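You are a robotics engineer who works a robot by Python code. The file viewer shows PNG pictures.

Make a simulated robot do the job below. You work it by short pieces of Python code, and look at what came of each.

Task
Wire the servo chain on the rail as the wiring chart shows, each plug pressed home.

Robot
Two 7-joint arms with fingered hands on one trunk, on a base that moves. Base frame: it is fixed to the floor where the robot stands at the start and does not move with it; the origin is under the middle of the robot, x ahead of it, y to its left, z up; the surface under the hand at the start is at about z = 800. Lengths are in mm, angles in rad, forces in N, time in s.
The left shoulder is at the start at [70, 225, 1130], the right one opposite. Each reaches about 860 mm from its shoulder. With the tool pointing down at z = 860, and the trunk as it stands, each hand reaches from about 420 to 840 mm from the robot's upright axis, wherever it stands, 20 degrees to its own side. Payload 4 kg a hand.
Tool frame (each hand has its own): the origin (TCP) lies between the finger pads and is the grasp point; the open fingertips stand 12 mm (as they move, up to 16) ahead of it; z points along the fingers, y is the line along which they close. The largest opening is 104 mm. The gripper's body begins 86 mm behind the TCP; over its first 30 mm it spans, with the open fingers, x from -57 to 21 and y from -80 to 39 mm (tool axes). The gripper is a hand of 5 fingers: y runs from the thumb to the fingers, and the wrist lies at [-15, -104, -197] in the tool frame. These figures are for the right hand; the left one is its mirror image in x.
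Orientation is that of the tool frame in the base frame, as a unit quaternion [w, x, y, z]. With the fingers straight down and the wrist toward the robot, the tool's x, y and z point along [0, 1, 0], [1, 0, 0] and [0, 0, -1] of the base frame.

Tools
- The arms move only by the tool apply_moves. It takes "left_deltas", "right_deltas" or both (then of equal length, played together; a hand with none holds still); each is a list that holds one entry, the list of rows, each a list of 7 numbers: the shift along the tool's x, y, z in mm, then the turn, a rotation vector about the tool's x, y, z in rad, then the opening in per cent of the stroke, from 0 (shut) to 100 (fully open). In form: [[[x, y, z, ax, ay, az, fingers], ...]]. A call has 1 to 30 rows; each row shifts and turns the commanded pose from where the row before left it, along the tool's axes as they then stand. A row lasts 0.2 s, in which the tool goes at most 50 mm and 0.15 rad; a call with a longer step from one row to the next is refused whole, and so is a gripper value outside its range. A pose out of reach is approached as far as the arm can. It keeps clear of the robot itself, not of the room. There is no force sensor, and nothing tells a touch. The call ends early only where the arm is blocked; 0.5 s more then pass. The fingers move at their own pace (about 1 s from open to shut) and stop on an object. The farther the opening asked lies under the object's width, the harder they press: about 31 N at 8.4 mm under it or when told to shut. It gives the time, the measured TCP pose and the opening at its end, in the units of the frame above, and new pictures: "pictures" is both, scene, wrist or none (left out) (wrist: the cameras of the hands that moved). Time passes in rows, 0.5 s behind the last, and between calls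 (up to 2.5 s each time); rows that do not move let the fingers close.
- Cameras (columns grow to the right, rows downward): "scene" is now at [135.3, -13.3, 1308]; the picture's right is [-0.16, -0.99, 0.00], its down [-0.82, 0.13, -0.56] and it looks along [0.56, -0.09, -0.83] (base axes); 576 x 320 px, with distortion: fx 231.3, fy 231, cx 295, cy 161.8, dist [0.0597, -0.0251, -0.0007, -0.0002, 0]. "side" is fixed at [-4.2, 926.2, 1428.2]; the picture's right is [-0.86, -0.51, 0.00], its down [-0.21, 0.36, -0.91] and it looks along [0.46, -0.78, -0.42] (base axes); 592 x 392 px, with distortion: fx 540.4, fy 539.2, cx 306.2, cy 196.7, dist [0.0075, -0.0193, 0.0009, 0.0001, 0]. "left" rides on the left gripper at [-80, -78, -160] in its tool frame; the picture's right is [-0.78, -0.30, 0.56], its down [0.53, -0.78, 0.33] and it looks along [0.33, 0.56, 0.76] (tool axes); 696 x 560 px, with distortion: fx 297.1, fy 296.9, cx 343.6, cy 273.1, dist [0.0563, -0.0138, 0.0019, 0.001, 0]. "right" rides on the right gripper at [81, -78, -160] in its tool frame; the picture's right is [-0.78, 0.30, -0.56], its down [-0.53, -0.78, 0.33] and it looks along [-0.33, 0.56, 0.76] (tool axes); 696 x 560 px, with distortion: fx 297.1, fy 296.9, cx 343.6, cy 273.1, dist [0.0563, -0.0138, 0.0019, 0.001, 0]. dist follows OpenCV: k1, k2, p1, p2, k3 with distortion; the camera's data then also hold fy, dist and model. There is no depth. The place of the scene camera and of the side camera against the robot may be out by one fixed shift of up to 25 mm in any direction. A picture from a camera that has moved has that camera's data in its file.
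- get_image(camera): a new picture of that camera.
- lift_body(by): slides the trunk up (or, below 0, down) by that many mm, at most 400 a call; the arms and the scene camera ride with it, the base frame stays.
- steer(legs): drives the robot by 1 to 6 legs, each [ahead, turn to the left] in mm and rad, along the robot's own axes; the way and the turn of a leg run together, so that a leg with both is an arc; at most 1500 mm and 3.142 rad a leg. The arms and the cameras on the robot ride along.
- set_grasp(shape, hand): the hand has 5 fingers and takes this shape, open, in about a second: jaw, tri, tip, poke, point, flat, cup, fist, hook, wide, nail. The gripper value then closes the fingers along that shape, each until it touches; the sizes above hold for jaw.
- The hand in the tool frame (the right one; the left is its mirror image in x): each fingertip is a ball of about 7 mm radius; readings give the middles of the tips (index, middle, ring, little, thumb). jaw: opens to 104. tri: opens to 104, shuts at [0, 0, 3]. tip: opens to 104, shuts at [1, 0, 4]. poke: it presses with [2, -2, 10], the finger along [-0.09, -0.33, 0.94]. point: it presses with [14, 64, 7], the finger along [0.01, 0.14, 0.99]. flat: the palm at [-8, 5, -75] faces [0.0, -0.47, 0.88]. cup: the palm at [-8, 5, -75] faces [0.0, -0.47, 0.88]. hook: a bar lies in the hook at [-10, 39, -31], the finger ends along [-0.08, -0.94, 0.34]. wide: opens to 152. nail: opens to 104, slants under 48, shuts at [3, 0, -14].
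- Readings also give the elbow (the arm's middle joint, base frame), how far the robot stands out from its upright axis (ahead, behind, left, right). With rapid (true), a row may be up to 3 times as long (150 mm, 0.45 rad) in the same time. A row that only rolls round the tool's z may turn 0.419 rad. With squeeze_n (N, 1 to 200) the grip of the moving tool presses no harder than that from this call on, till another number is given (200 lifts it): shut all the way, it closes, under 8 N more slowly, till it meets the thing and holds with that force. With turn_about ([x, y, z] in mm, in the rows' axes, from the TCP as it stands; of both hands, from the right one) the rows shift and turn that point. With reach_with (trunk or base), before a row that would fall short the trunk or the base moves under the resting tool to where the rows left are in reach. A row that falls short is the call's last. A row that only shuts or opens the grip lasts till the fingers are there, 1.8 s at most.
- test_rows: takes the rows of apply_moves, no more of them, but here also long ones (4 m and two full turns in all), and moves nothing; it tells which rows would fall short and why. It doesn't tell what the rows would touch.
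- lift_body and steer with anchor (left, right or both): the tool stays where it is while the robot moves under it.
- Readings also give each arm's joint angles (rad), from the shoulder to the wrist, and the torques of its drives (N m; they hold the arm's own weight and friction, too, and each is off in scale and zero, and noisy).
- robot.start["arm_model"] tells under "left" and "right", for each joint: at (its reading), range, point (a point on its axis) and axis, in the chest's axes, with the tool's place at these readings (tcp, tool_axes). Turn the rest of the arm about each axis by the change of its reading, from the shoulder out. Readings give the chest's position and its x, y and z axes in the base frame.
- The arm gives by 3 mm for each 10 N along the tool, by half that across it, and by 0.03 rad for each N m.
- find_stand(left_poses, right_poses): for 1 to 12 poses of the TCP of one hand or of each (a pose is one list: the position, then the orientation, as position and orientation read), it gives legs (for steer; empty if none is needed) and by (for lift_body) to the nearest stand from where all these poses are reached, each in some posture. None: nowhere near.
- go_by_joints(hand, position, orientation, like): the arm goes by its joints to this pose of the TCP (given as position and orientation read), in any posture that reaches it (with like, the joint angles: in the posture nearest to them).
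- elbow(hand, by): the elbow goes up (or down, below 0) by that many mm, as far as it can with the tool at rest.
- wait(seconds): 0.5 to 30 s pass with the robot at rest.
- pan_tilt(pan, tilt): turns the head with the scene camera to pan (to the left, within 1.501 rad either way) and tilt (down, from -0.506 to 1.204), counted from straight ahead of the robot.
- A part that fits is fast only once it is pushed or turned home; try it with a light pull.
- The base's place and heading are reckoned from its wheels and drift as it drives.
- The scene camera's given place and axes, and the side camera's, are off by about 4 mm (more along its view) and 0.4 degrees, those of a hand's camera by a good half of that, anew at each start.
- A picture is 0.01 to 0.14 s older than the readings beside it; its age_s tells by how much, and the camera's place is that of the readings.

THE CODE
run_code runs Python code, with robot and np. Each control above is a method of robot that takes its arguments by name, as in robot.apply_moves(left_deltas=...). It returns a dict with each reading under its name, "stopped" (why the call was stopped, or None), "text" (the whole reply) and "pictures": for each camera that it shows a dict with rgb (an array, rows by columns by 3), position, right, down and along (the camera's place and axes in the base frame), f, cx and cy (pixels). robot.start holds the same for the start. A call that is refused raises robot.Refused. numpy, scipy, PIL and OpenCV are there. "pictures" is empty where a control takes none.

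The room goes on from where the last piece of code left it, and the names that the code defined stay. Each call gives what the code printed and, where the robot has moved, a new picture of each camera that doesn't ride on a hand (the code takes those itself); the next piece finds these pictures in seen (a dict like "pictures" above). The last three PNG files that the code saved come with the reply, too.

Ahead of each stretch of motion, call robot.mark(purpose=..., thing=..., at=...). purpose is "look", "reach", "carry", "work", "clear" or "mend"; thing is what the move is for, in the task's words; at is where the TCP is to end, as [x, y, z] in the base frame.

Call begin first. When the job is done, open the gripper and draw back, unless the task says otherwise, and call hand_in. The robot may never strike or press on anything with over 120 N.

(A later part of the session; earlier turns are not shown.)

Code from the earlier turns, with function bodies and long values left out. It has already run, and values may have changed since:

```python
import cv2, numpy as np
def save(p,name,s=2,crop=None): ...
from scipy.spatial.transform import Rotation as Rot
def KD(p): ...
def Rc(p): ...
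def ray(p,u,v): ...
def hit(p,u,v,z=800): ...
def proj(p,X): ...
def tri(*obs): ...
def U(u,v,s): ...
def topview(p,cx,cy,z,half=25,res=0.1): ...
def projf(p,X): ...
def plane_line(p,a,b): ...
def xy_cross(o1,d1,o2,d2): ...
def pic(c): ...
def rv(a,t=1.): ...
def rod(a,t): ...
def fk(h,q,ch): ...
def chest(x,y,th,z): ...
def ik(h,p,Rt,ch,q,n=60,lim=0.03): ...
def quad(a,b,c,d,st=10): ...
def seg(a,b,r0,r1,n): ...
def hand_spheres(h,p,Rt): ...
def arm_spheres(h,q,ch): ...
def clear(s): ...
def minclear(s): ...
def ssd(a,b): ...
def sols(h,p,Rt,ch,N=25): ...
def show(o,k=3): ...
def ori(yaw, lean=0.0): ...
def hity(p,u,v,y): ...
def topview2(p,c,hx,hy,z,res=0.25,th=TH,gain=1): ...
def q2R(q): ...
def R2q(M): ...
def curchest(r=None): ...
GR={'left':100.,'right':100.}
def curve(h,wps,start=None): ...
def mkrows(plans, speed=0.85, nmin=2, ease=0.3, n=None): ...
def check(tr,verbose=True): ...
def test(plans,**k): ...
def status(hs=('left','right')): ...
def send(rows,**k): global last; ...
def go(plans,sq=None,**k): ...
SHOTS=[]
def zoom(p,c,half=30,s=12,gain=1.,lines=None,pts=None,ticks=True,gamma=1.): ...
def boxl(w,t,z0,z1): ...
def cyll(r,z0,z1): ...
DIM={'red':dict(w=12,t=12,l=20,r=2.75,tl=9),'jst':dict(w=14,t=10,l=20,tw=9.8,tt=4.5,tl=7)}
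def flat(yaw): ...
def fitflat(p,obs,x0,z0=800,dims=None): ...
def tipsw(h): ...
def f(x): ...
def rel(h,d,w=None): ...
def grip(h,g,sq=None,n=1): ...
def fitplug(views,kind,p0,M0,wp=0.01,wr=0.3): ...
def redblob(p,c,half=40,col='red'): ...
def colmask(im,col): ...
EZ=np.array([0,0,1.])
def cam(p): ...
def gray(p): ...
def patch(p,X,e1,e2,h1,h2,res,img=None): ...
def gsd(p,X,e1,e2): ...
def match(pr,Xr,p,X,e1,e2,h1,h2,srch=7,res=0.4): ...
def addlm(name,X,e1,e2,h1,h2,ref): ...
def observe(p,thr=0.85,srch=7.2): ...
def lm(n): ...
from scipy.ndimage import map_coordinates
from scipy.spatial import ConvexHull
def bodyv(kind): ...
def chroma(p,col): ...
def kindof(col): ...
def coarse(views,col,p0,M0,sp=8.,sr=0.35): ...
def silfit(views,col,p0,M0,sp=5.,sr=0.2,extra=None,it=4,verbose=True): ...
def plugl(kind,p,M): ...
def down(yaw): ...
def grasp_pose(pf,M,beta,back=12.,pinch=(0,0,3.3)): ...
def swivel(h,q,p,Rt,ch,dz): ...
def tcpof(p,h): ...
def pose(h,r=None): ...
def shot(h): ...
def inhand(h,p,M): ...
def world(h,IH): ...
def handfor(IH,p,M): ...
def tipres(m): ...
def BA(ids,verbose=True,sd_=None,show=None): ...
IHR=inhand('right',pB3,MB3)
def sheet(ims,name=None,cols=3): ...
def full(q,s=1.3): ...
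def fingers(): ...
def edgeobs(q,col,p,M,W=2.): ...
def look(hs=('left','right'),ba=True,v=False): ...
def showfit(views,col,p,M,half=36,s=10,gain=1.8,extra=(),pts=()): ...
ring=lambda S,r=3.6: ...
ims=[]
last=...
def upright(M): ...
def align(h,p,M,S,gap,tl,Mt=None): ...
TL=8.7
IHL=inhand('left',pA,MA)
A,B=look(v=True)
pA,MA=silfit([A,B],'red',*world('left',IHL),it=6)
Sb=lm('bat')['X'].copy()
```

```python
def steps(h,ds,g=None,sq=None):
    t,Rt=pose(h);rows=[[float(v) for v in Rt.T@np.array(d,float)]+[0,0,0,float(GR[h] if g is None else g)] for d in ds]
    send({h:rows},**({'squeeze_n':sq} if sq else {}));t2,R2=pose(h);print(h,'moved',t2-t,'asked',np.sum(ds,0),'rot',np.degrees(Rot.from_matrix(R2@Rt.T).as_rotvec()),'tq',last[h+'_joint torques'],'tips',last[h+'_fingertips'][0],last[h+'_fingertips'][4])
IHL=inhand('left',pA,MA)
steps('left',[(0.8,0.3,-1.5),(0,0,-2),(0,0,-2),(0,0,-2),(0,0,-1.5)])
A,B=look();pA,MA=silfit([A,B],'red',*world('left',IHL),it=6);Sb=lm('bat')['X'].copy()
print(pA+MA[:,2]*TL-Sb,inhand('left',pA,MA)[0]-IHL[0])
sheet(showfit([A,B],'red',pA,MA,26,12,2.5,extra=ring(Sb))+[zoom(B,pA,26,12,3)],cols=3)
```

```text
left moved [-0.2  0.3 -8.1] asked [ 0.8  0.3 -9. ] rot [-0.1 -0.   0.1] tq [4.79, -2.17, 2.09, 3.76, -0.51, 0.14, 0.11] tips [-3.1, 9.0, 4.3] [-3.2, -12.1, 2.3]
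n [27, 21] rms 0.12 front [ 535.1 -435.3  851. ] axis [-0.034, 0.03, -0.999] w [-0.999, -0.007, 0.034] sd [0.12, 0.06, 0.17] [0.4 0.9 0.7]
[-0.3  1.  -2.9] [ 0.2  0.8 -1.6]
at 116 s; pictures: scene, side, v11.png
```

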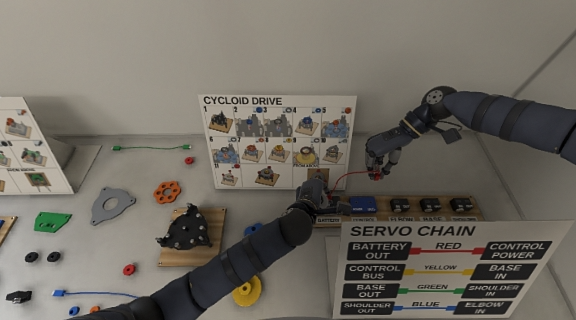

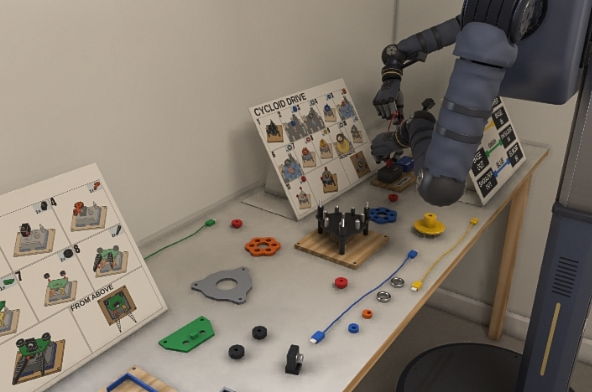

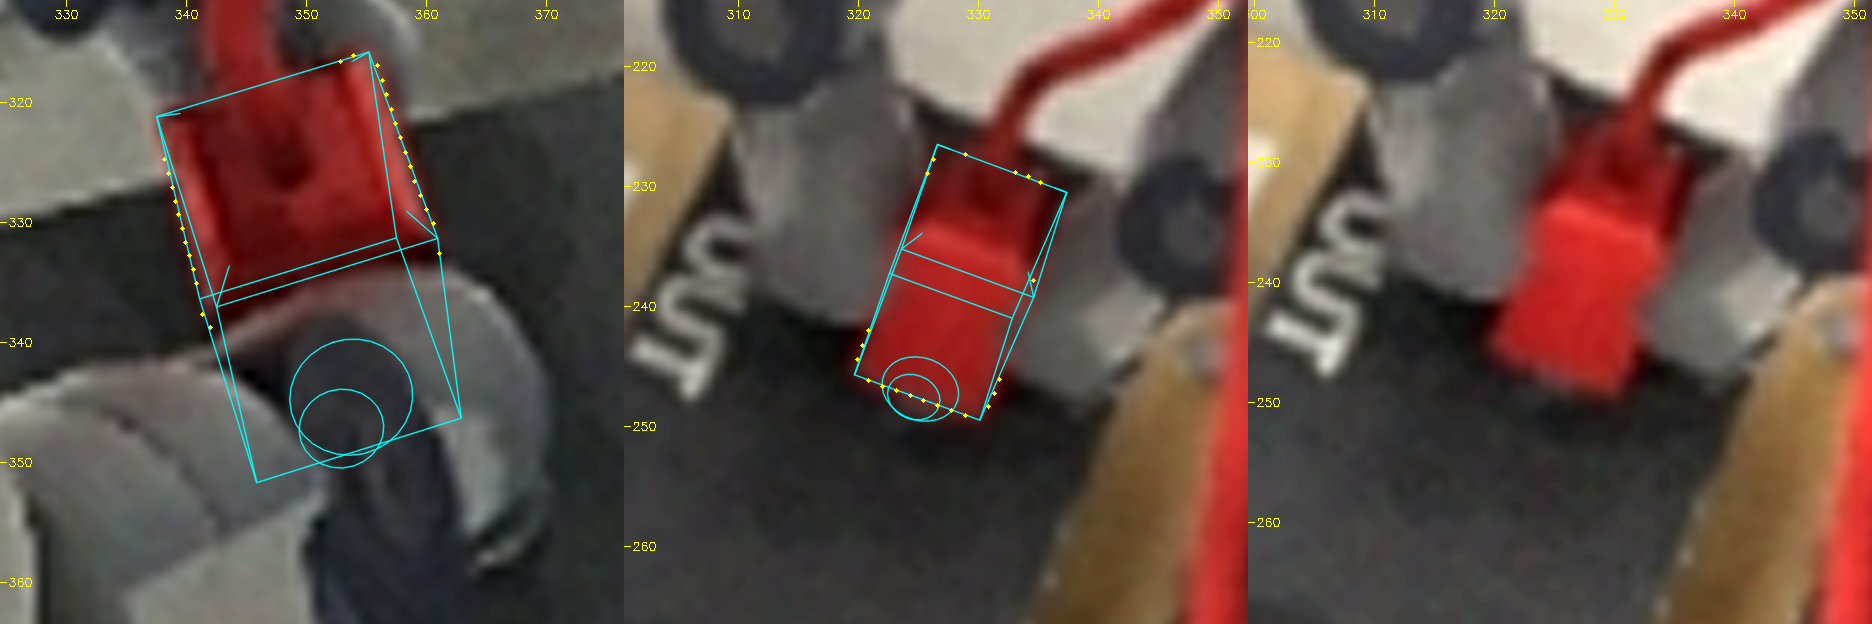

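```python
def wrench(h,t0):
    pp,RR,pts,axs=fk(h,last[h+'_joint angles'],curchest());J=np.cross(axs,pp-pts)/1000
    return -np.linalg.lstsq(J,np.array(last[h+'_joint torques'])-np.array(t0),rcond=None)[0]
tq0=[6.08,-3.26,2.03,6.24,-0.62,0.58,0.14];print('F',wrench('left',tq0))
steps('left',[(0,0,-1.25)]*4)
print('F',wrench('left',tq0))
A,B=look();pA,MA=silfit([A,B],'red',pA+[0,0,-2.5],MA,it=8);Sb=lm('bat')['X'].copy()
print(pA-Sb,inhand('left',pA,MA)[0]-IHL[0])
sheet(showfit([A,B],'red',pA,MA,26,12,2.5,extra=ring(Sb))+[zoom(B,pA,26,12,3)],cols=3)
```

```text
F [-2.   1.7  6. ]
left moved [ 0.2 -0.3 -2.7] asked [ 0.  0. -5.] rot [-0.2 -0.1 -0.1] tq [3.2, -0.67, 2.1, 2.13, -0.32, -0.43, 0.02] tips [-3.1, 9.0, 4.3] [-3.2, -12.1, 2.3]
F [-1.4  0.3  9.1]
n [23, 20] rms 0.13 front [ 535.3 -436.5  849.5] axis [-0.018, 0.01, -1.0] w [-1.0, -0.01, 0.018] sd [0.12, 0.07, 0.19] [0.5 0.8 0.8]
[ 0.2 -0.4  4.5] [-1.1  0.8 -2.2]
at 117 s; pictures: scene, side, v12.png
```

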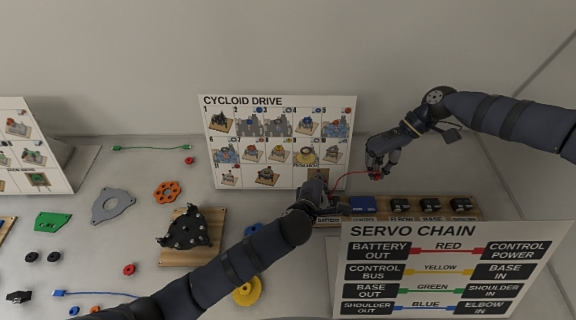

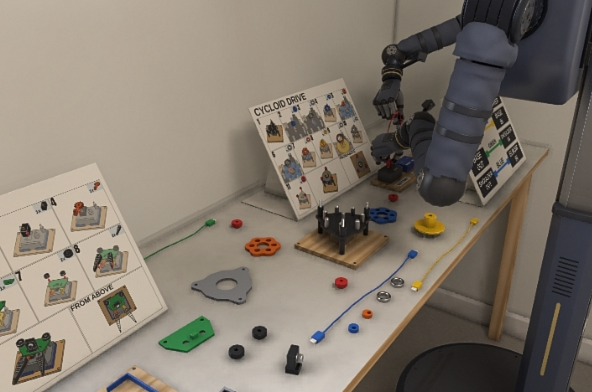

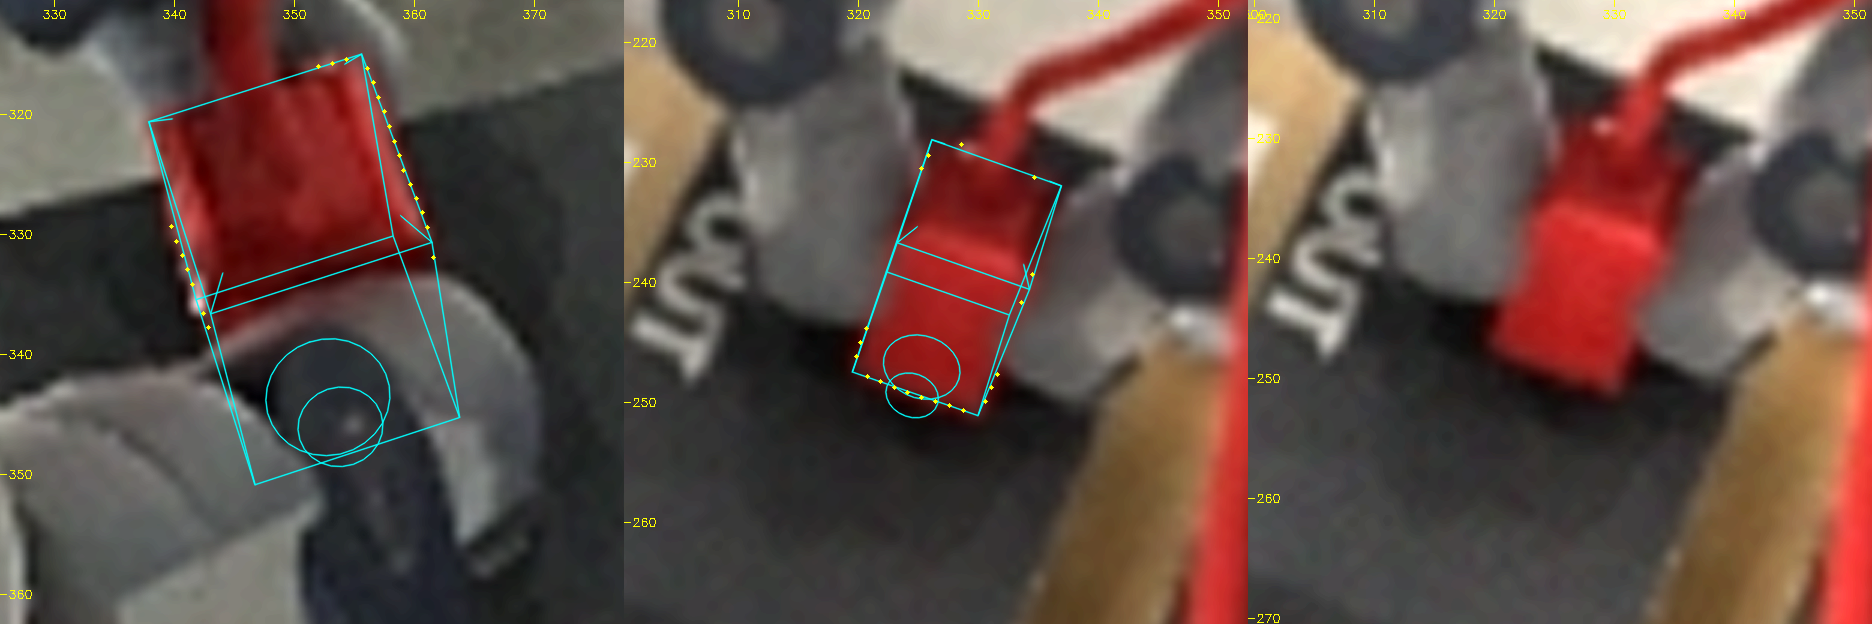

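```python
steps('left',[(0,0,-1.4)]*5)
print('F',wrench('left',tq0))
A,B=look();pA,MA=silfit([A,B],'red',pA+[0,0,-2.5],MA,it=8);Sb=lm('bat')['X'].copy()
print(pA-Sb,inhand('left',pA,MA)[0]-IHL[0])
sheet(showfit([A,B],'red',pA,MA,26,12,2.5,extra=ring(Sb))+[zoom(B,pA,26,12,3)],cols=3)
```

```text
left moved [-0.5 -0.5 -2.5] asked [ 0.  0. -7.] rot [-0.  -0.1  0. ] tq [2.69, 0.04, 2.03, 1.4, -0.29, -0.54, -0.01] tips [-3.1, 9.0, 4.3] [-3.2, -12.1, 2.3]
F [-1.4 -0.1 10.6]
n [25, 29] rms 0.15 front [ 535.3 -436.6  845.3] axis [-0.009, 0.026, -1.0] w [-1.0, -0.008, 0.009] sd [0.12, 0.06, 0.19] [0.4 0.8 0.8]
[ 0.2 -0.5  0.3] [ 0.   1.  -0.8]
at 118 s; pictures: scene, side, v13.png
```

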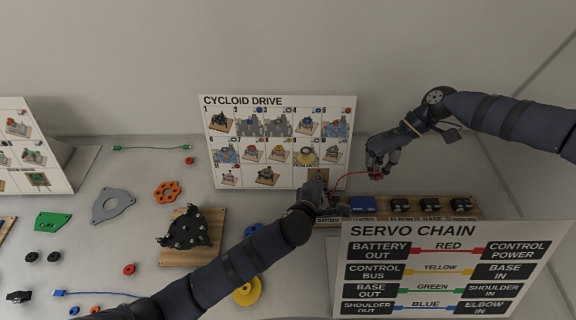

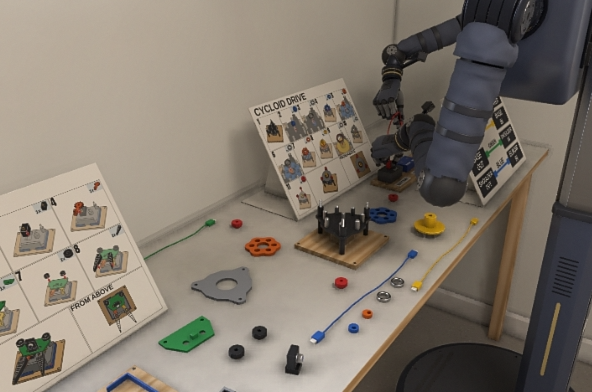

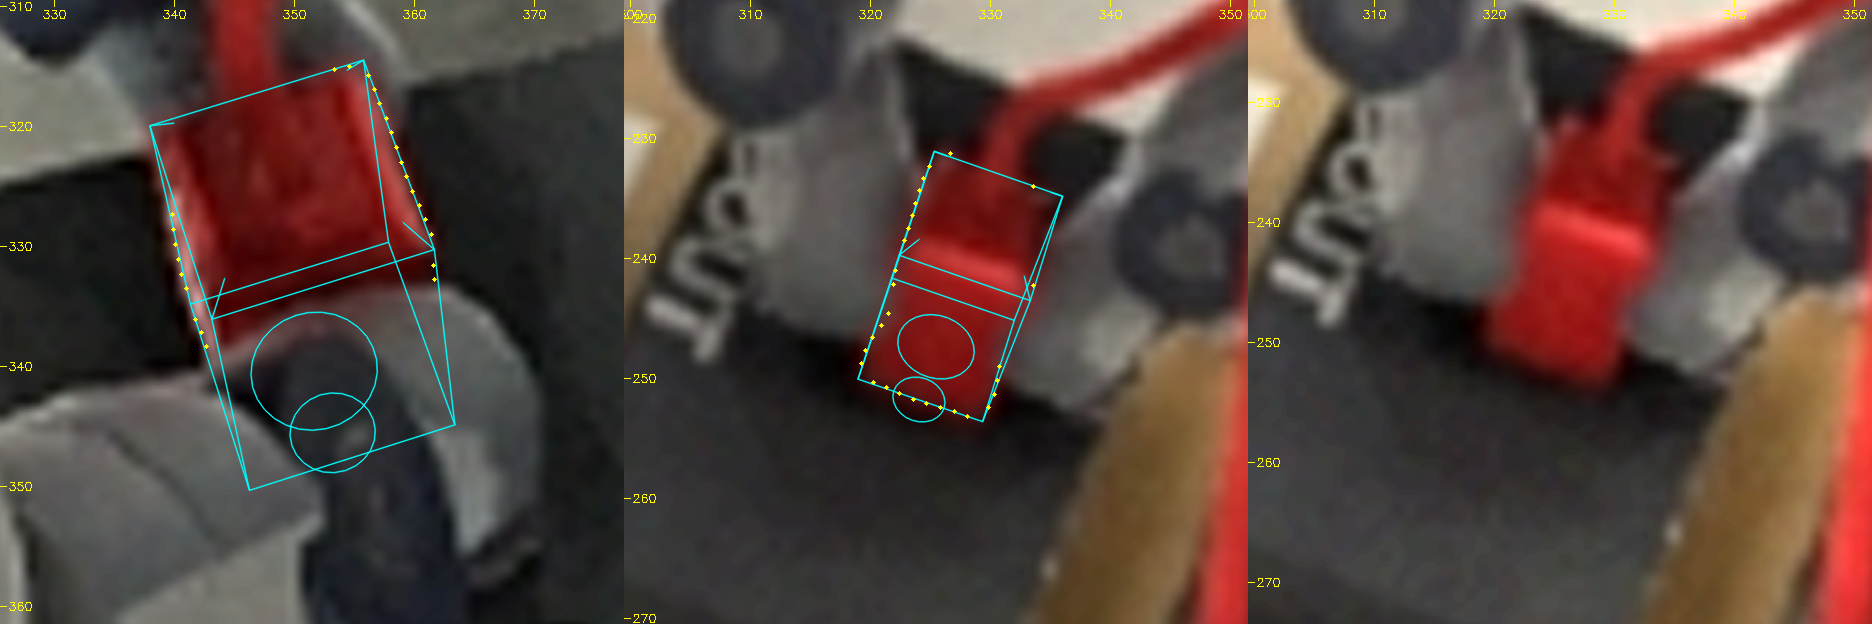

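```python
steps('left',[(0,0,-4.5),(0,0,-1.5),(0,0,-1)])
print('F',wrench('left',tq0))
A,B=look();pA,MA=silfit([A,B],'red',pA,MA,it=8);Sb=lm('bat')['X'].copy();print(pA-Sb,inhand('left',pA,MA)[0]-IHL[0]);B1=B
steps('left',[(0,0,1.5),(0,0,1.5)])
print('F',wrench('left',tq0))
A,B=look();pA,MA=silfit([A,B],'red',pA,MA,it=8);Sb=lm('bat')['X'].copy();print(pA-Sb,inhand('left',pA,MA)[0]-IHL[0])
sheet([zoom(B1,(326,244),26,12,3),zoom(B,(326,244),26,12,3)],cols=3)
```

```text
left moved [ 0.7 -0.4 -4.7] asked [ 0.  0. -7.] rot [-0.4  0.1 -0.1] tq [2.27, -0.78, 0.74, -0.9, 0.02, -0.81, -0.25] tips [-12.8, 8.2, 4.5] [-5.9, -11.9, 2.4]
F [-4.9  6.9 18.2]
n [31, 17] rms 0.1 front [ 535.1 -436.6  844.9] axis [0.003, 0.061, -0.998] w [-0.994, 0.11, 0.004] sd [0.42, 0.07, 0.21] [0.4 2.9 0.7]
[-0.1 -0.5  0.2] [-1.4  2.1 -6.4]
left moved [1.  0.6 2.1] asked [0. 0. 3.] rot [ 0.2 -0.   0.1] tq [2.88, 0.51, 2.0, 0.85, -0.4, -0.81, -0.1] tips [-5.7, 8.8, 4.9] [-2.2, -11.0, 1.8]
F [-2.3  0.1 11.8]
n [32, 22] rms 0.12 front [ 535.3 -436.6  844.8] axis [-0.005, 0.064, -0.998] w [-0.995, 0.102, 0.012] sd [0.14, 0.05, 0.17] [0.4 0.9 0.6]
[ 0.  -0.5  0. ] [-0.9  1.  -4.2]
at 120 s; pictures: scene, side, v14.png
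```

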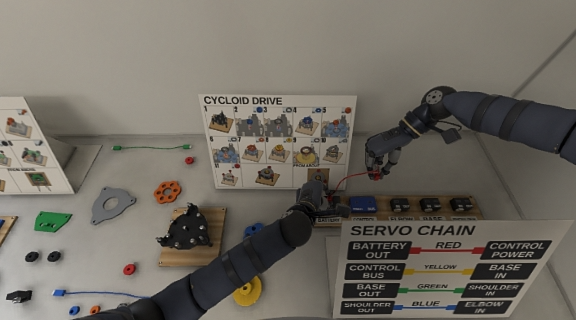

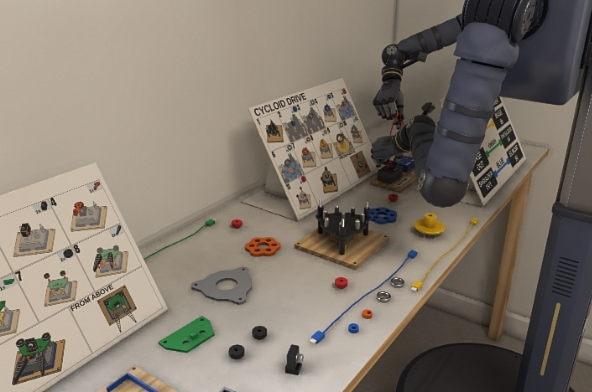

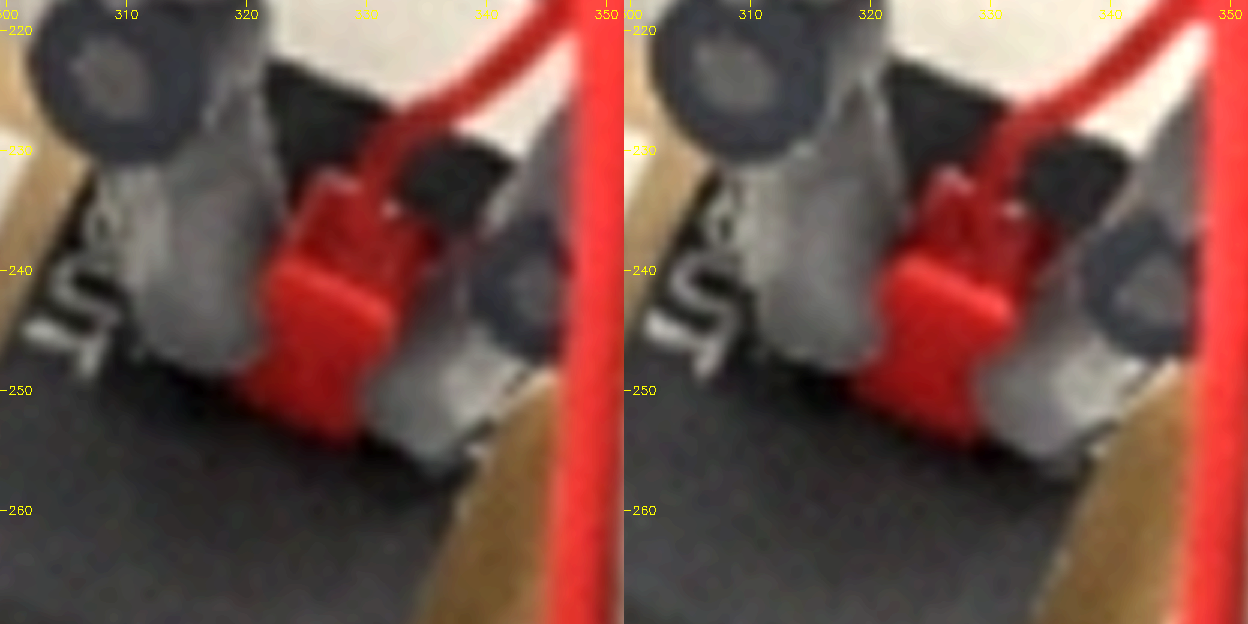

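```python
steps('left',[(0,0,3),(0,0,3),(0,0,2),(0,0,1.5)])
print('F',wrench('left',tq0))
A,B=look();pA,MA=silfit([A,B],'red',pA,MA,it=8);Sb=lm('bat')['X'].copy();print(pA-Sb,inhand('left',pA,MA)[0]-IHL[0])
print(last['left_position'],pose('left')[0],[s['d'][:3] for s in SHOTS[-14:] if s['hand']=='left' and 'd' in s])
sheet([zoom(B,(326,244),26,12,3)],cols=3)
```

```text
left moved [0.2 0.9 1.4] asked [0.  0.  9.5] rot [ 0.6  0.2 -0.1] tq [7.2, -3.5, 3.08, 5.97, -1.01, 0.74, 0.22] tips [-5.7, 8.8, 4.9] [-1.7, -12.1, 1.4]
F [-3.3  1.5  1.1]
n [33, 24] rms 0.19 front [ 535.3 -435.3  844.4] axis [0.019, 0.085, -0.996] w [-0.991, 0.137, -0.007] sd [0.13, 0.06, 0.19] [0.4 0.8 0.7]
[ 0.   0.8 -0.4] [ 0.2  0.7 -2.9]
[535.4, -433.4, 857.1] [ 535.3 -432.8  857.8] [array([0.5, 0.2, 0.5]), array([ 0.3, -0.8, -0.2]), array([ 0.5, -1.1, -0.4]), array([ 0.2, -0. ,  1.8]), array([-0.6, -1.4, -0.9]), array([-0.2,  0.5,  0.3]), array([0.7, 0.5, 0.1])]
at 121 s; pictures: scene, side, v15.png
```

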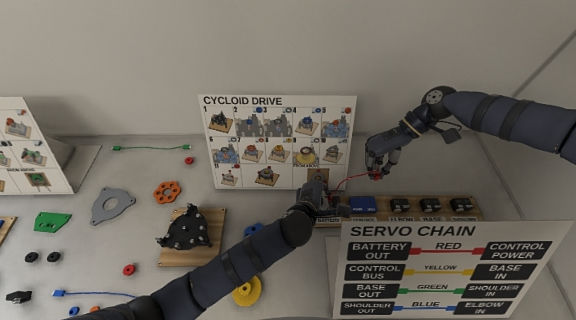

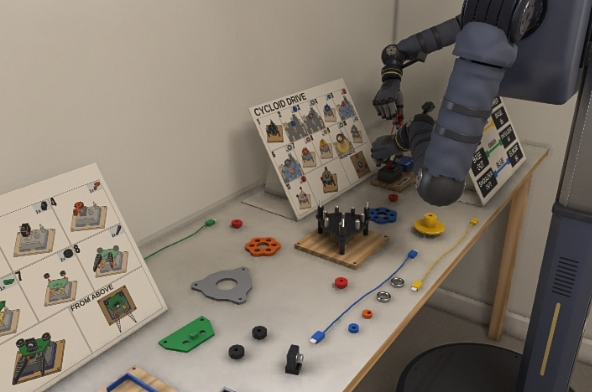

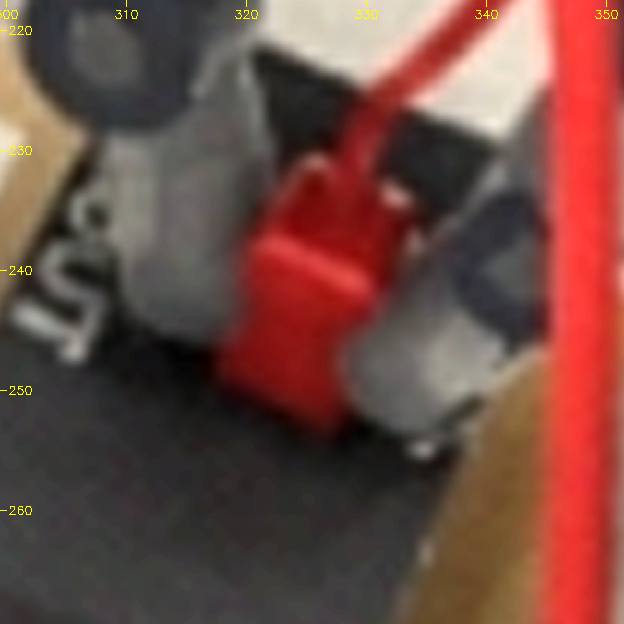

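```python
steps('left',[(0,0,2),(0,0,2)])
print('F',wrench('left',tq0))
A,B=look();pA,MA=silfit([A,B],'red',pA,MA,it=8);Sb=lm('bat')['X'].copy();print(pA-Sb,inhand('left',pA,MA)[0]-IHL[0])
sheet(showfit([A,B],'red',pA,MA,26,12,2.5,extra=ring(Sb))+[zoom(B,pA,26,12,3)],cols=3)
```

```text
left moved [-0.  -0.4  1. ] asked [0 0 4] rot [0.2 0.1 0.1] tq [9.42, -5.39, 4.1, 8.7, -1.35, 1.51, 0.36] tips [-5.7, 8.8, 4.9] [-0.7, -12.6, 2.9]
F [-3.9  1.5 -5. ]
n [31, 22] rms 0.21 front [ 535.1 -434.4  844. ] axis [0.014, 0.099, -0.995] w [-0.995, 0.1, -0.004] sd [0.15, 0.07, 0.23] [0.4 1.  0.8]
[-0.2  1.6 -0.9] [ 1.9  0.5 -2.3]
at 122 s; pictures: scene, side, v16.png
```

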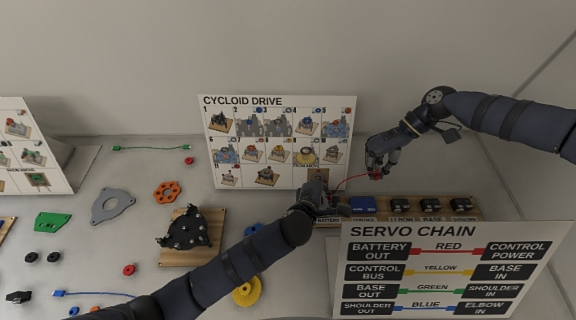

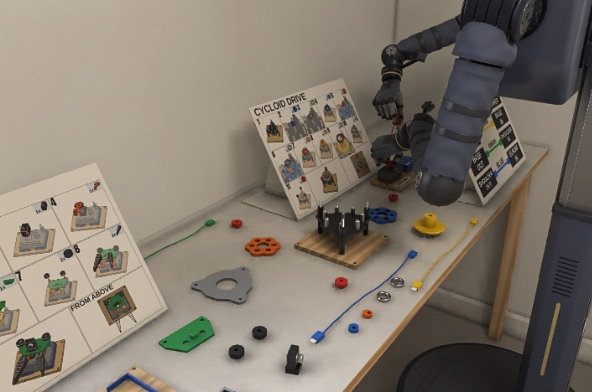

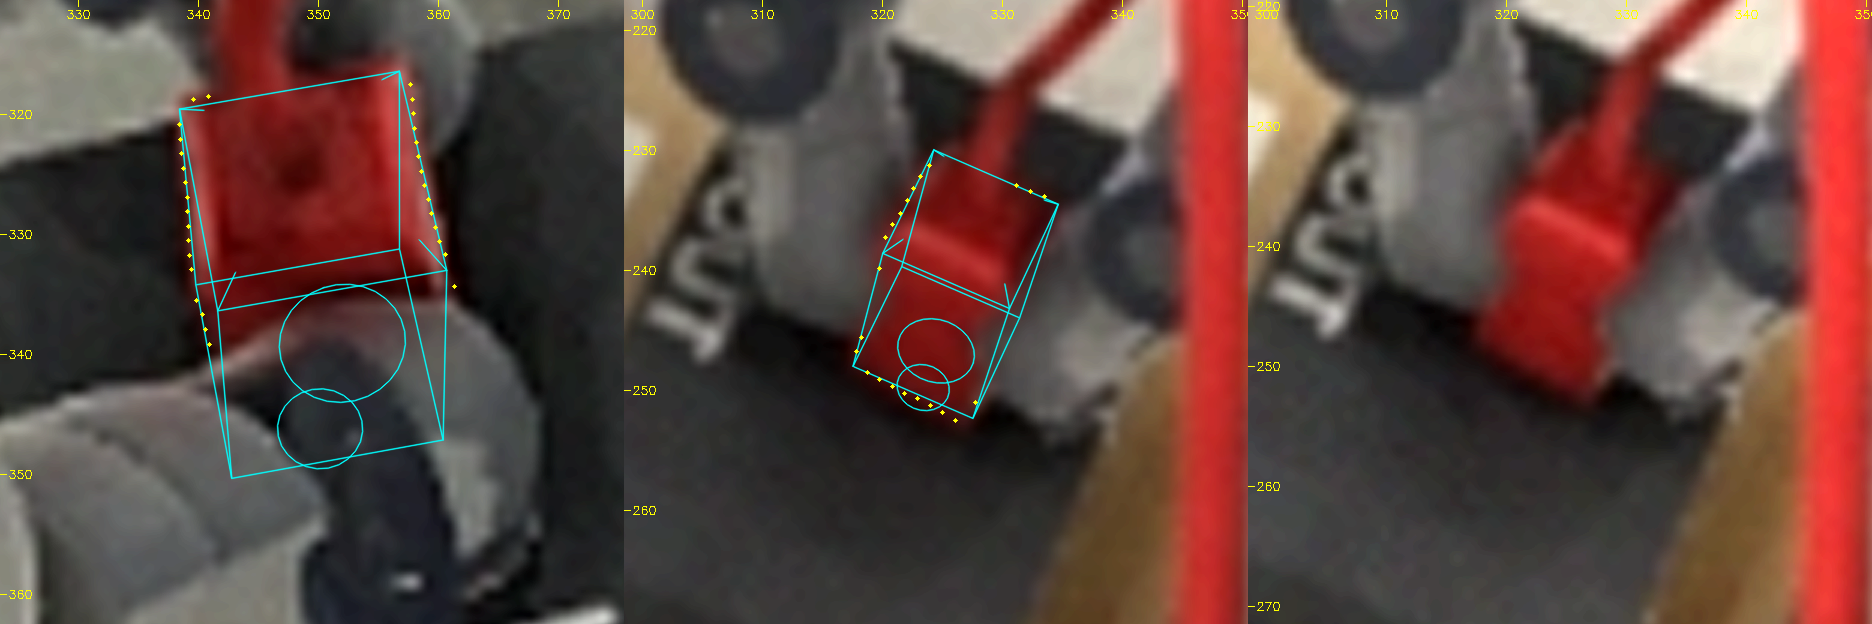

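```python
robot.mark(purpose='clear',thing='red plug in BATTERY OUT',at=[533,-400,900])
steps('left',[(0,0,-3)]);grip('left',35)
t,Rt=pose('left')
go({'left':[(t+[0,14,22],Rt,35),(t+[-2,38,42],ori(-5,42),35)]},speed=0.5)
A,B=look(v=True);pA,MA=silfit([A,B],'red',pA,MA,it=8);print('A',pA-lm('bat')['X'])
pB,MB=silfit([A,B],'red',*world('right',IHR),it=8);print(IHR[0],inhand('right',pB,MB)[0],np.degrees(Rot.from_matrix(inhand('right',pB,MB)[1]@IHR[1].T).as_rotvec()));IHR=inhand('right',pB,MB)
sheet(showfit([A,B],'red',pA,MA,26,11,2.5)+showfit([A,B],'red',pB,MB,26,11,2),cols=2)
tr_,Rr=align('right',pB,MB,lm('pwr')['X'],8,TL);print(tr_)
test({'right':[(tr_+[6,-8,25],Rr),(tr_,Rr)]},speed=0.5)
```

```text
left moved [ 0.1 -0.2  0.1] asked [ 0  0 -3] rot [-0.2 -0.1 -0.1] tq [8.05, -3.77, 3.71, 7.14, -1.18, 1.2, 0.3] tips [-5.7, 8.8, 4.9] [-0.7, -12.6, 2.9]
left opening 39.0 [0.5, 25.9, 4.1] [0.1, -26.2, 2.8] [536.9, -433.2, 859.0]
left err [-0.9 -0.5 -1.4] [0.13, 0.09, -0.07]
left [533.9, -395.3, 899.8] open 39.2 q [0.206, 0.466, -0.963, 1.943, 0.18, -0.756, 1.299] elb [309.6, 36.9, 1024.8]
left [ 2.2 -3.  -0.2] [-3.1  1.8  0.7] +- [0.2 0.2 0.3] [0.5 0.4 0.5]
right [-0.2 -1.   2.8] [-7.9  1.3 -0.5] +- [0.2 0.2 0.2] [0.5 0.5 0.5]
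tips [-0.7  1.6 -0.2  2.6 -0.5  0.   0.6  1.3  0.7  2.5]
64 left 30 0.05 [-0.66, 0.14, -0.42] [-0.2 -1.1 -0.7]
65 right 30 0.03 [-0.86, 0.06, -0.36] [ 1.1 -1.   1.1]
n [55, 40] rms 0.12 front [ 535.6 -436.5  845.5] axis [0.008, -0.022, -1.0] w [-0.982, 0.187, -0.012] sd [0.05, 0.06, 0.13] [0.4 0.4 0.7]
A [ 0.2 -0.4  0.5]
n [27, 39] rms 0.17 front [ 559.1 -562.3  922. ] axis [0.013, -0.1, -0.995] w [-1.0, 0.01, -0.014] sd [0.04, 0.13, 0.09] [1.2 0.3 0.5]
[-4.5  0.3 11.8] [-2.3 -2.6 11.9] [4.9 0.2 0.9]
[ 531.2 -520.1  863.7]
rows 5 ikerr 0.0 mutual 73
  right clear (27, 'cyc', 5) low 852 q [1.05, 0.77, -1.69, 1.33, 2.25, -1.06, -1.33] elbow [ 377.5 -772.6 1194.7]
every row is in reach
at 126 s; pictures: scene, side, v17.png
```

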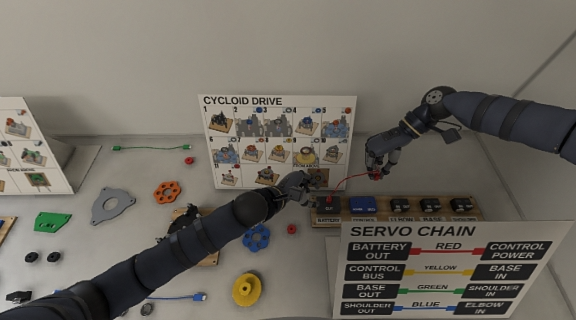

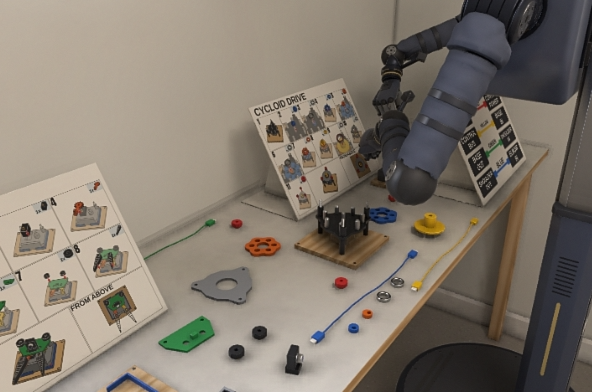

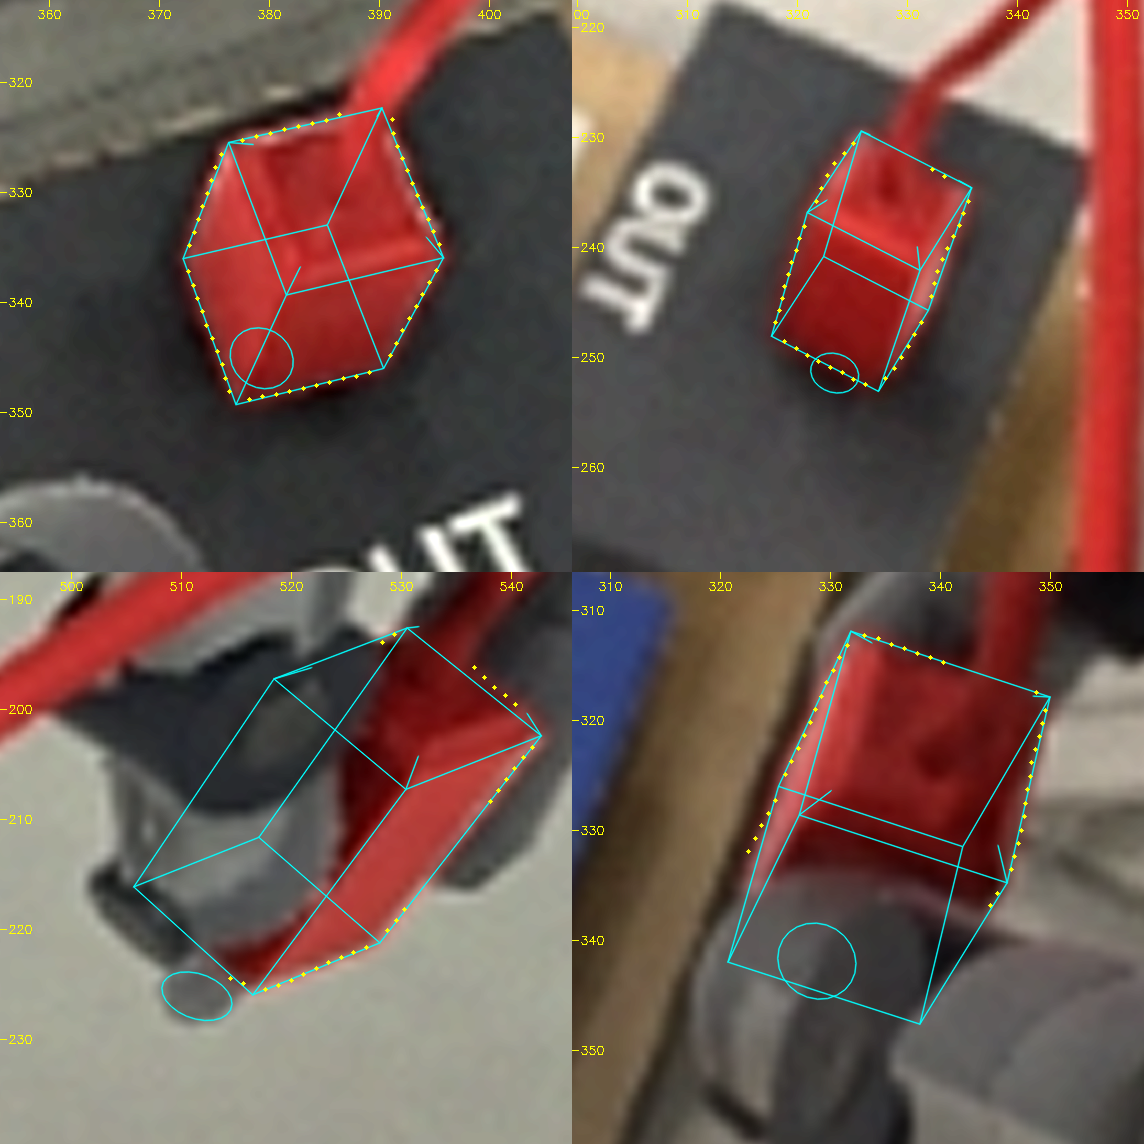

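```python
tr_,Rr=align('right',pB,MB,lm('pwr')['X']*[1,1,0]+[0,0,lm('tPWR')['X'][2]],6,TL)
robot.mark(purpose='carry',thing='red plug to CONTROL POWER',at=[float(v) for v in tr_])
go({'right':[(tr_+[6,-8,25],Rr),(tr_,Rr)]},speed=0.5)
A,B=look(v=True);pB,MB=silfit([A,B],'red',*world('right',IHR),it=8);Sp=lm('pwr')['X'].copy();print(Sp,lm('tPWR')['X'],pB+MB[:,2]*TL-Sp,last['right_joint torques'])
sheet(showfit([A,B],'red',pB,MB,26,12,2.2,extra=ring(Sp))+[zoom(A,pB,26,12,2.5)],cols=3)
```

```text
right err [-0.2  0.3 -1.2] [0.17, -0.18, 0.0]
right [530.5, -519.4, 862.9] open 6.0 q [1.045, 0.773, -1.681, 1.33, 2.251, -1.056, -1.337] elb [373.9, -773.4, 1192.0]
left [ 2.2 -3.  -0.3] [-3.1  1.8  0.7] +- [0.2 0.2 0.3] [0.5 0.4 0.5]
right [-0.3 -1.1  2.7] [-7.9  1.3 -0.5] +- [0.2 0.2 0.2] [0.5 0.5 0.5]
tips [-0.6  1.5 -0.1  2.5 -0.4  0.1  0.6  1.4  0.8  2.6]
66 left 28 0.05 [-0.84, 0.14, -0.37] [-0.2  0.2  1.2]
67 right 22 0.16 [0.08, -0.55, -0.63] [ 0.4  0.6 -0.3]
n [20, 30] rms 0.16 front [ 528.9 -522.7  849.7] axis [-0.021, -0.144, -0.989] w [-0.999, 0.04, 0.015] sd [0.07, 0.39, 0.13] [3.3 0.4 0.7]
[ 528.7 -521.3  834.9] [ 506.6 -519.4  834.8] [-0.  -2.7  6.2] [14.17, 3.58, 5.75, 1.93, 0.71, -0.17, 0.0]
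at 127 s; pictures: scene, side, v18.png
```

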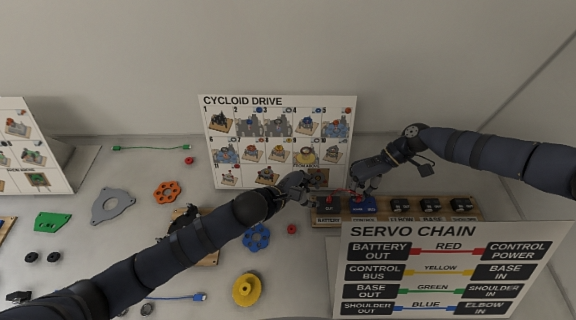

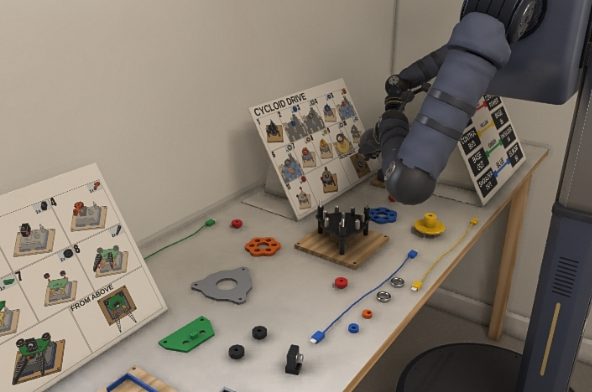

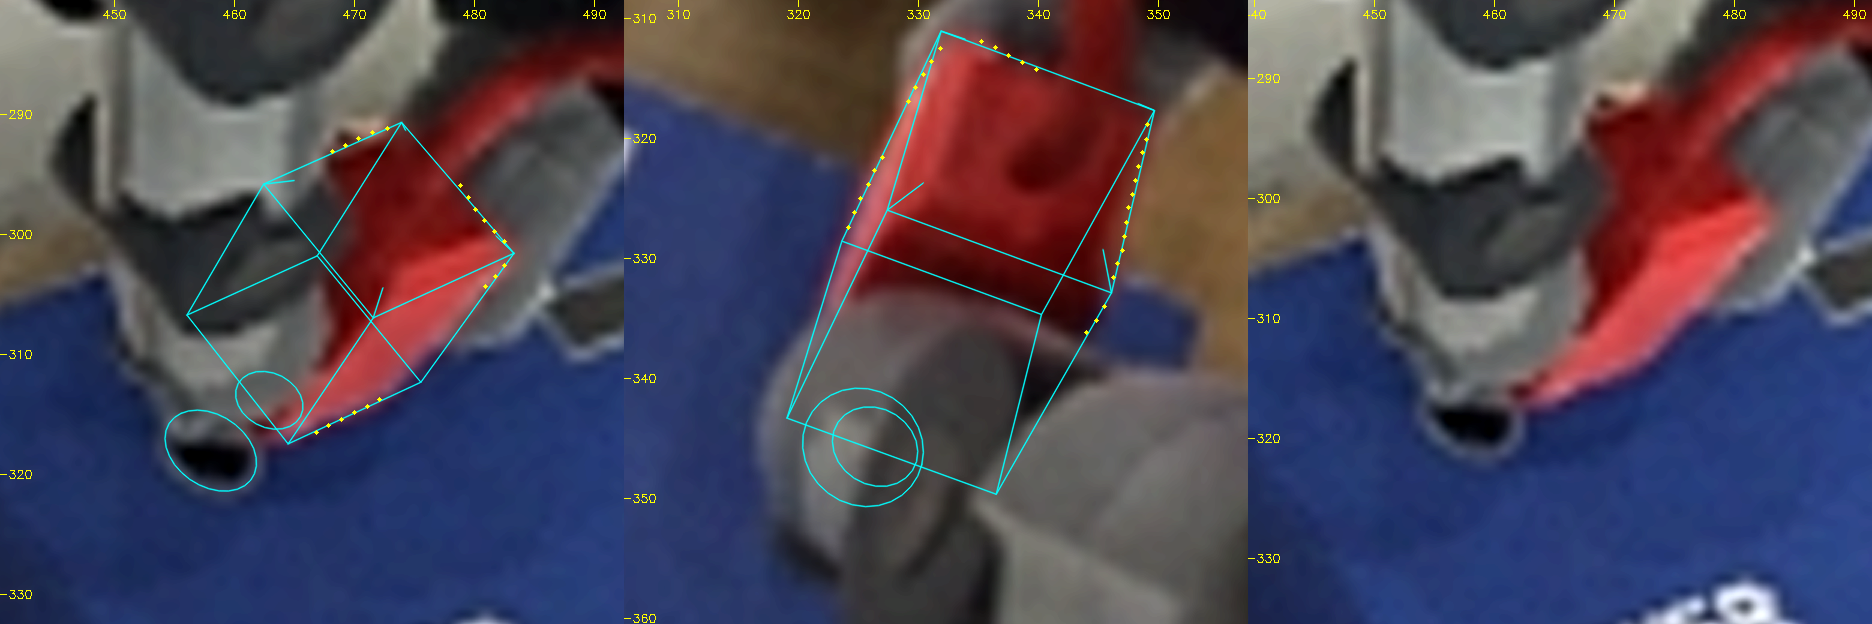

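```python
FACES=[((0,1,5,4),(0,-1,0)),((1,2,6,5),(1,0,0)),((2,3,7,6),(0,1,0)),((3,0,4,7),(-1,0,0))]
def occl(q,Xw):
    F=q.get('fing')
    if F is None:return False
    dd=q['position']-Xw;dd/=np.linalg.norm(dd);r=F[:,:3]-Xw;al=r@dd
    return bool(((al>0)&(np.linalg.norm(r-al[:,None]*dd,axis=1)<F[:,3]-1.0)).any() or (np.linalg.norm(r,axis=1)<6.5).any())
def edgeobs(q,col,p,M,W=2.):
    V=bodyv(kindof(col));uv=projf(q,V@M.T+p);hv=ConvexHull(uv).vertices;cen=uv.mean(0);ch,mk=chroma(q,col);out=[];s=np.arange(-W-1,W+1.01,0.25)
    lum=gray(q);cp=(q['position']-p)@M;E=[(i,j,0) for i,j in zip(hv,np.roll(hv,-1))]
    vis=[(cp-V[f[0]])@np.array(n)/np.linalg.norm(cp) for f,n in FACES]
    for k in range(4):
        if vis[k]>0.2 and vis[(k+1)%4]>0.2:E.append(((k+1)%4,(k+1)%4+4,1))
    for i,j,inner in E:
        d=uv[j]-uv[i];Ln=np.linalg.norm(d)
        if Ln<3.5:continue
        n=np.array([d[1],-d[0]])/Ln;n*=np.sign(n@((uv[i]+uv[j])/2-cen)+1e-9)
        for t in np.linspace(1.3/Ln,1-1.3/Ln,max(2,int(Ln/1.3))):
            X=V[i]+t*(V[j]-V[i])
            if occl(q,M@X+p):continue
            u=uv[i]+t*d;xy=u+s[:,None]*n;mm=map_coordinates(mk,[xy[:,1],xy[:,0]],order=1)
            if inner:
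                ss=s[4:-4];pr=map_coordinates(lum,[xy[4:-4,1],xy[4:-4,0]],order=1)
                if mm[4:-4].min()<0.5:continue
                hi,lo=pr[:3].mean(),pr[-3:].mean()
                if abs(hi-lo)<8:continue
                e=ss[0]+(np.clip((pr-lo)/(hi-lo),0,1).sum()-.5)*.25
            else:
                pr=map_coordinates(ch,[xy[:,1],xy[:,0]],order=1)
                if mm[:4].mean()<0.55 or mm[-3:].mean()>0.45:continue
                # edge = half way between the value just inside and the ground
                lo=pr[-3:].mean();k0=int(np.argmin(np.gradient(pr)));hi=pr[max(k0-7,0):max(k0-3,1)].mean()
                if hi-lo<12:continue
                a0=max(k0-6,0);e=s[a0]+(np.clip((pr[a0:]-lo)/(hi-lo),0,1).sum()-.5)*.25
            if abs(e)<W:out.append((X,n,u+e*n))
    return out
pB,MB=silfit([A,B],'red',*world('right',IHR),it=8,sr=0.06);print(pB+MB[:,2]*TL-Sp)
pA,MA=silfit([A,B],'red',pA,MA,it=5);print('A',pA-lm('bat')['X'])
sheet(showfit([A,B],'red',pB,MB,22,20,2.2,extra=ring(Sp)),cols=3)
```

```text
n [26, 37] rms 0.18 front [ 528.8 -521.   849.9] axis [-0.032, -0.038, -0.999] w [-0.999, 0.041, 0.03] sd [0.05, 0.22, 0.13] [2.  0.3 0.5]
[-0.2 -0.1  6.3]
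n [61, 56] rms 0.18 front [ 535.6 -436.4  845.2] axis [0.013, 0.003, -1.0] w [-0.976, 0.219, -0.012] sd [0.04, 0.06, 0.09] [0.5 0.3 0.5]
A [ 0.3 -0.3  0.2]
at 127 s; pictures: v19.png
```

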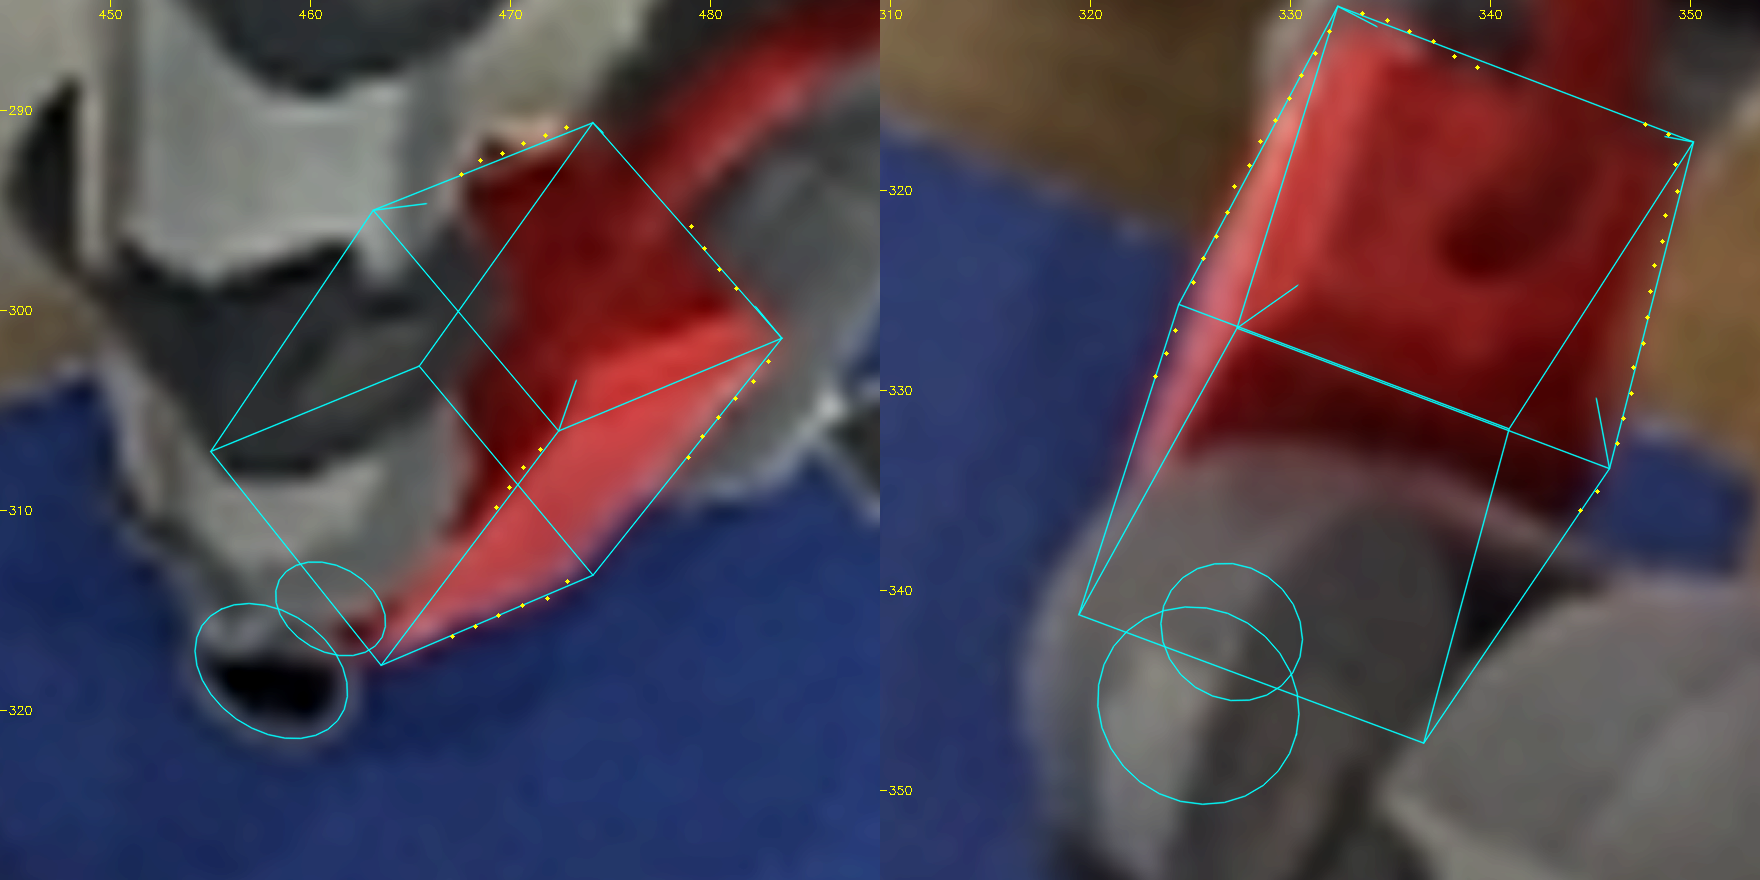

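```python
robot.mark(purpose='work',thing='red plug into CONTROL POWER',at=[530,-520,846])
tq0=last['right_joint torques'];IHR=inhand('right',pB,MB)
steps('right',[(0.2,-0.3,-3),(0,0,-2.5),(0,0,-2),(0,0,-2),(0,0,-2),(0,0,-1.5)])
print('F',wrench('right',tq0))
A,B=look();pB,MB=silfit([A,B],'red',*world('right',(IHR[0]+[0.3,0,-1],IHR[1])),it=8,sr=0.06);Sp=lm('pwr')['X'].copy();print(pB-Sp)
sheet(showfit([A,B],'red',pB,MB,26,12,2.2,extra=ring(Sp))+[zoom(A,pB,26,12,2.5)],cols=3)
```

```text
right moved [-1.1 -1.8 -9.5] asked [  0.2  -0.3 -13. ] rot [ 0.1 -0.1 -0. ] tq [11.72, 2.49, 4.48, 1.2, 0.21, 0.26, -0.15] tips [1.2, 8.7, 3.6] [1.4, -11.1, 3.2]
F [-0.7 -2.2  7.3]
n [29, 33] rms 0.2 front [ 528.5 -521.7  840.8] axis [-0.044, -0.013, -0.999] w [-0.996, 0.078, 0.043] sd [0.04, 0.16, 0.13] [1.4 0.3 0.6]
[-0.1 -0.4  6. ]
at 129 s; pictures: scene, side, v20.png
```

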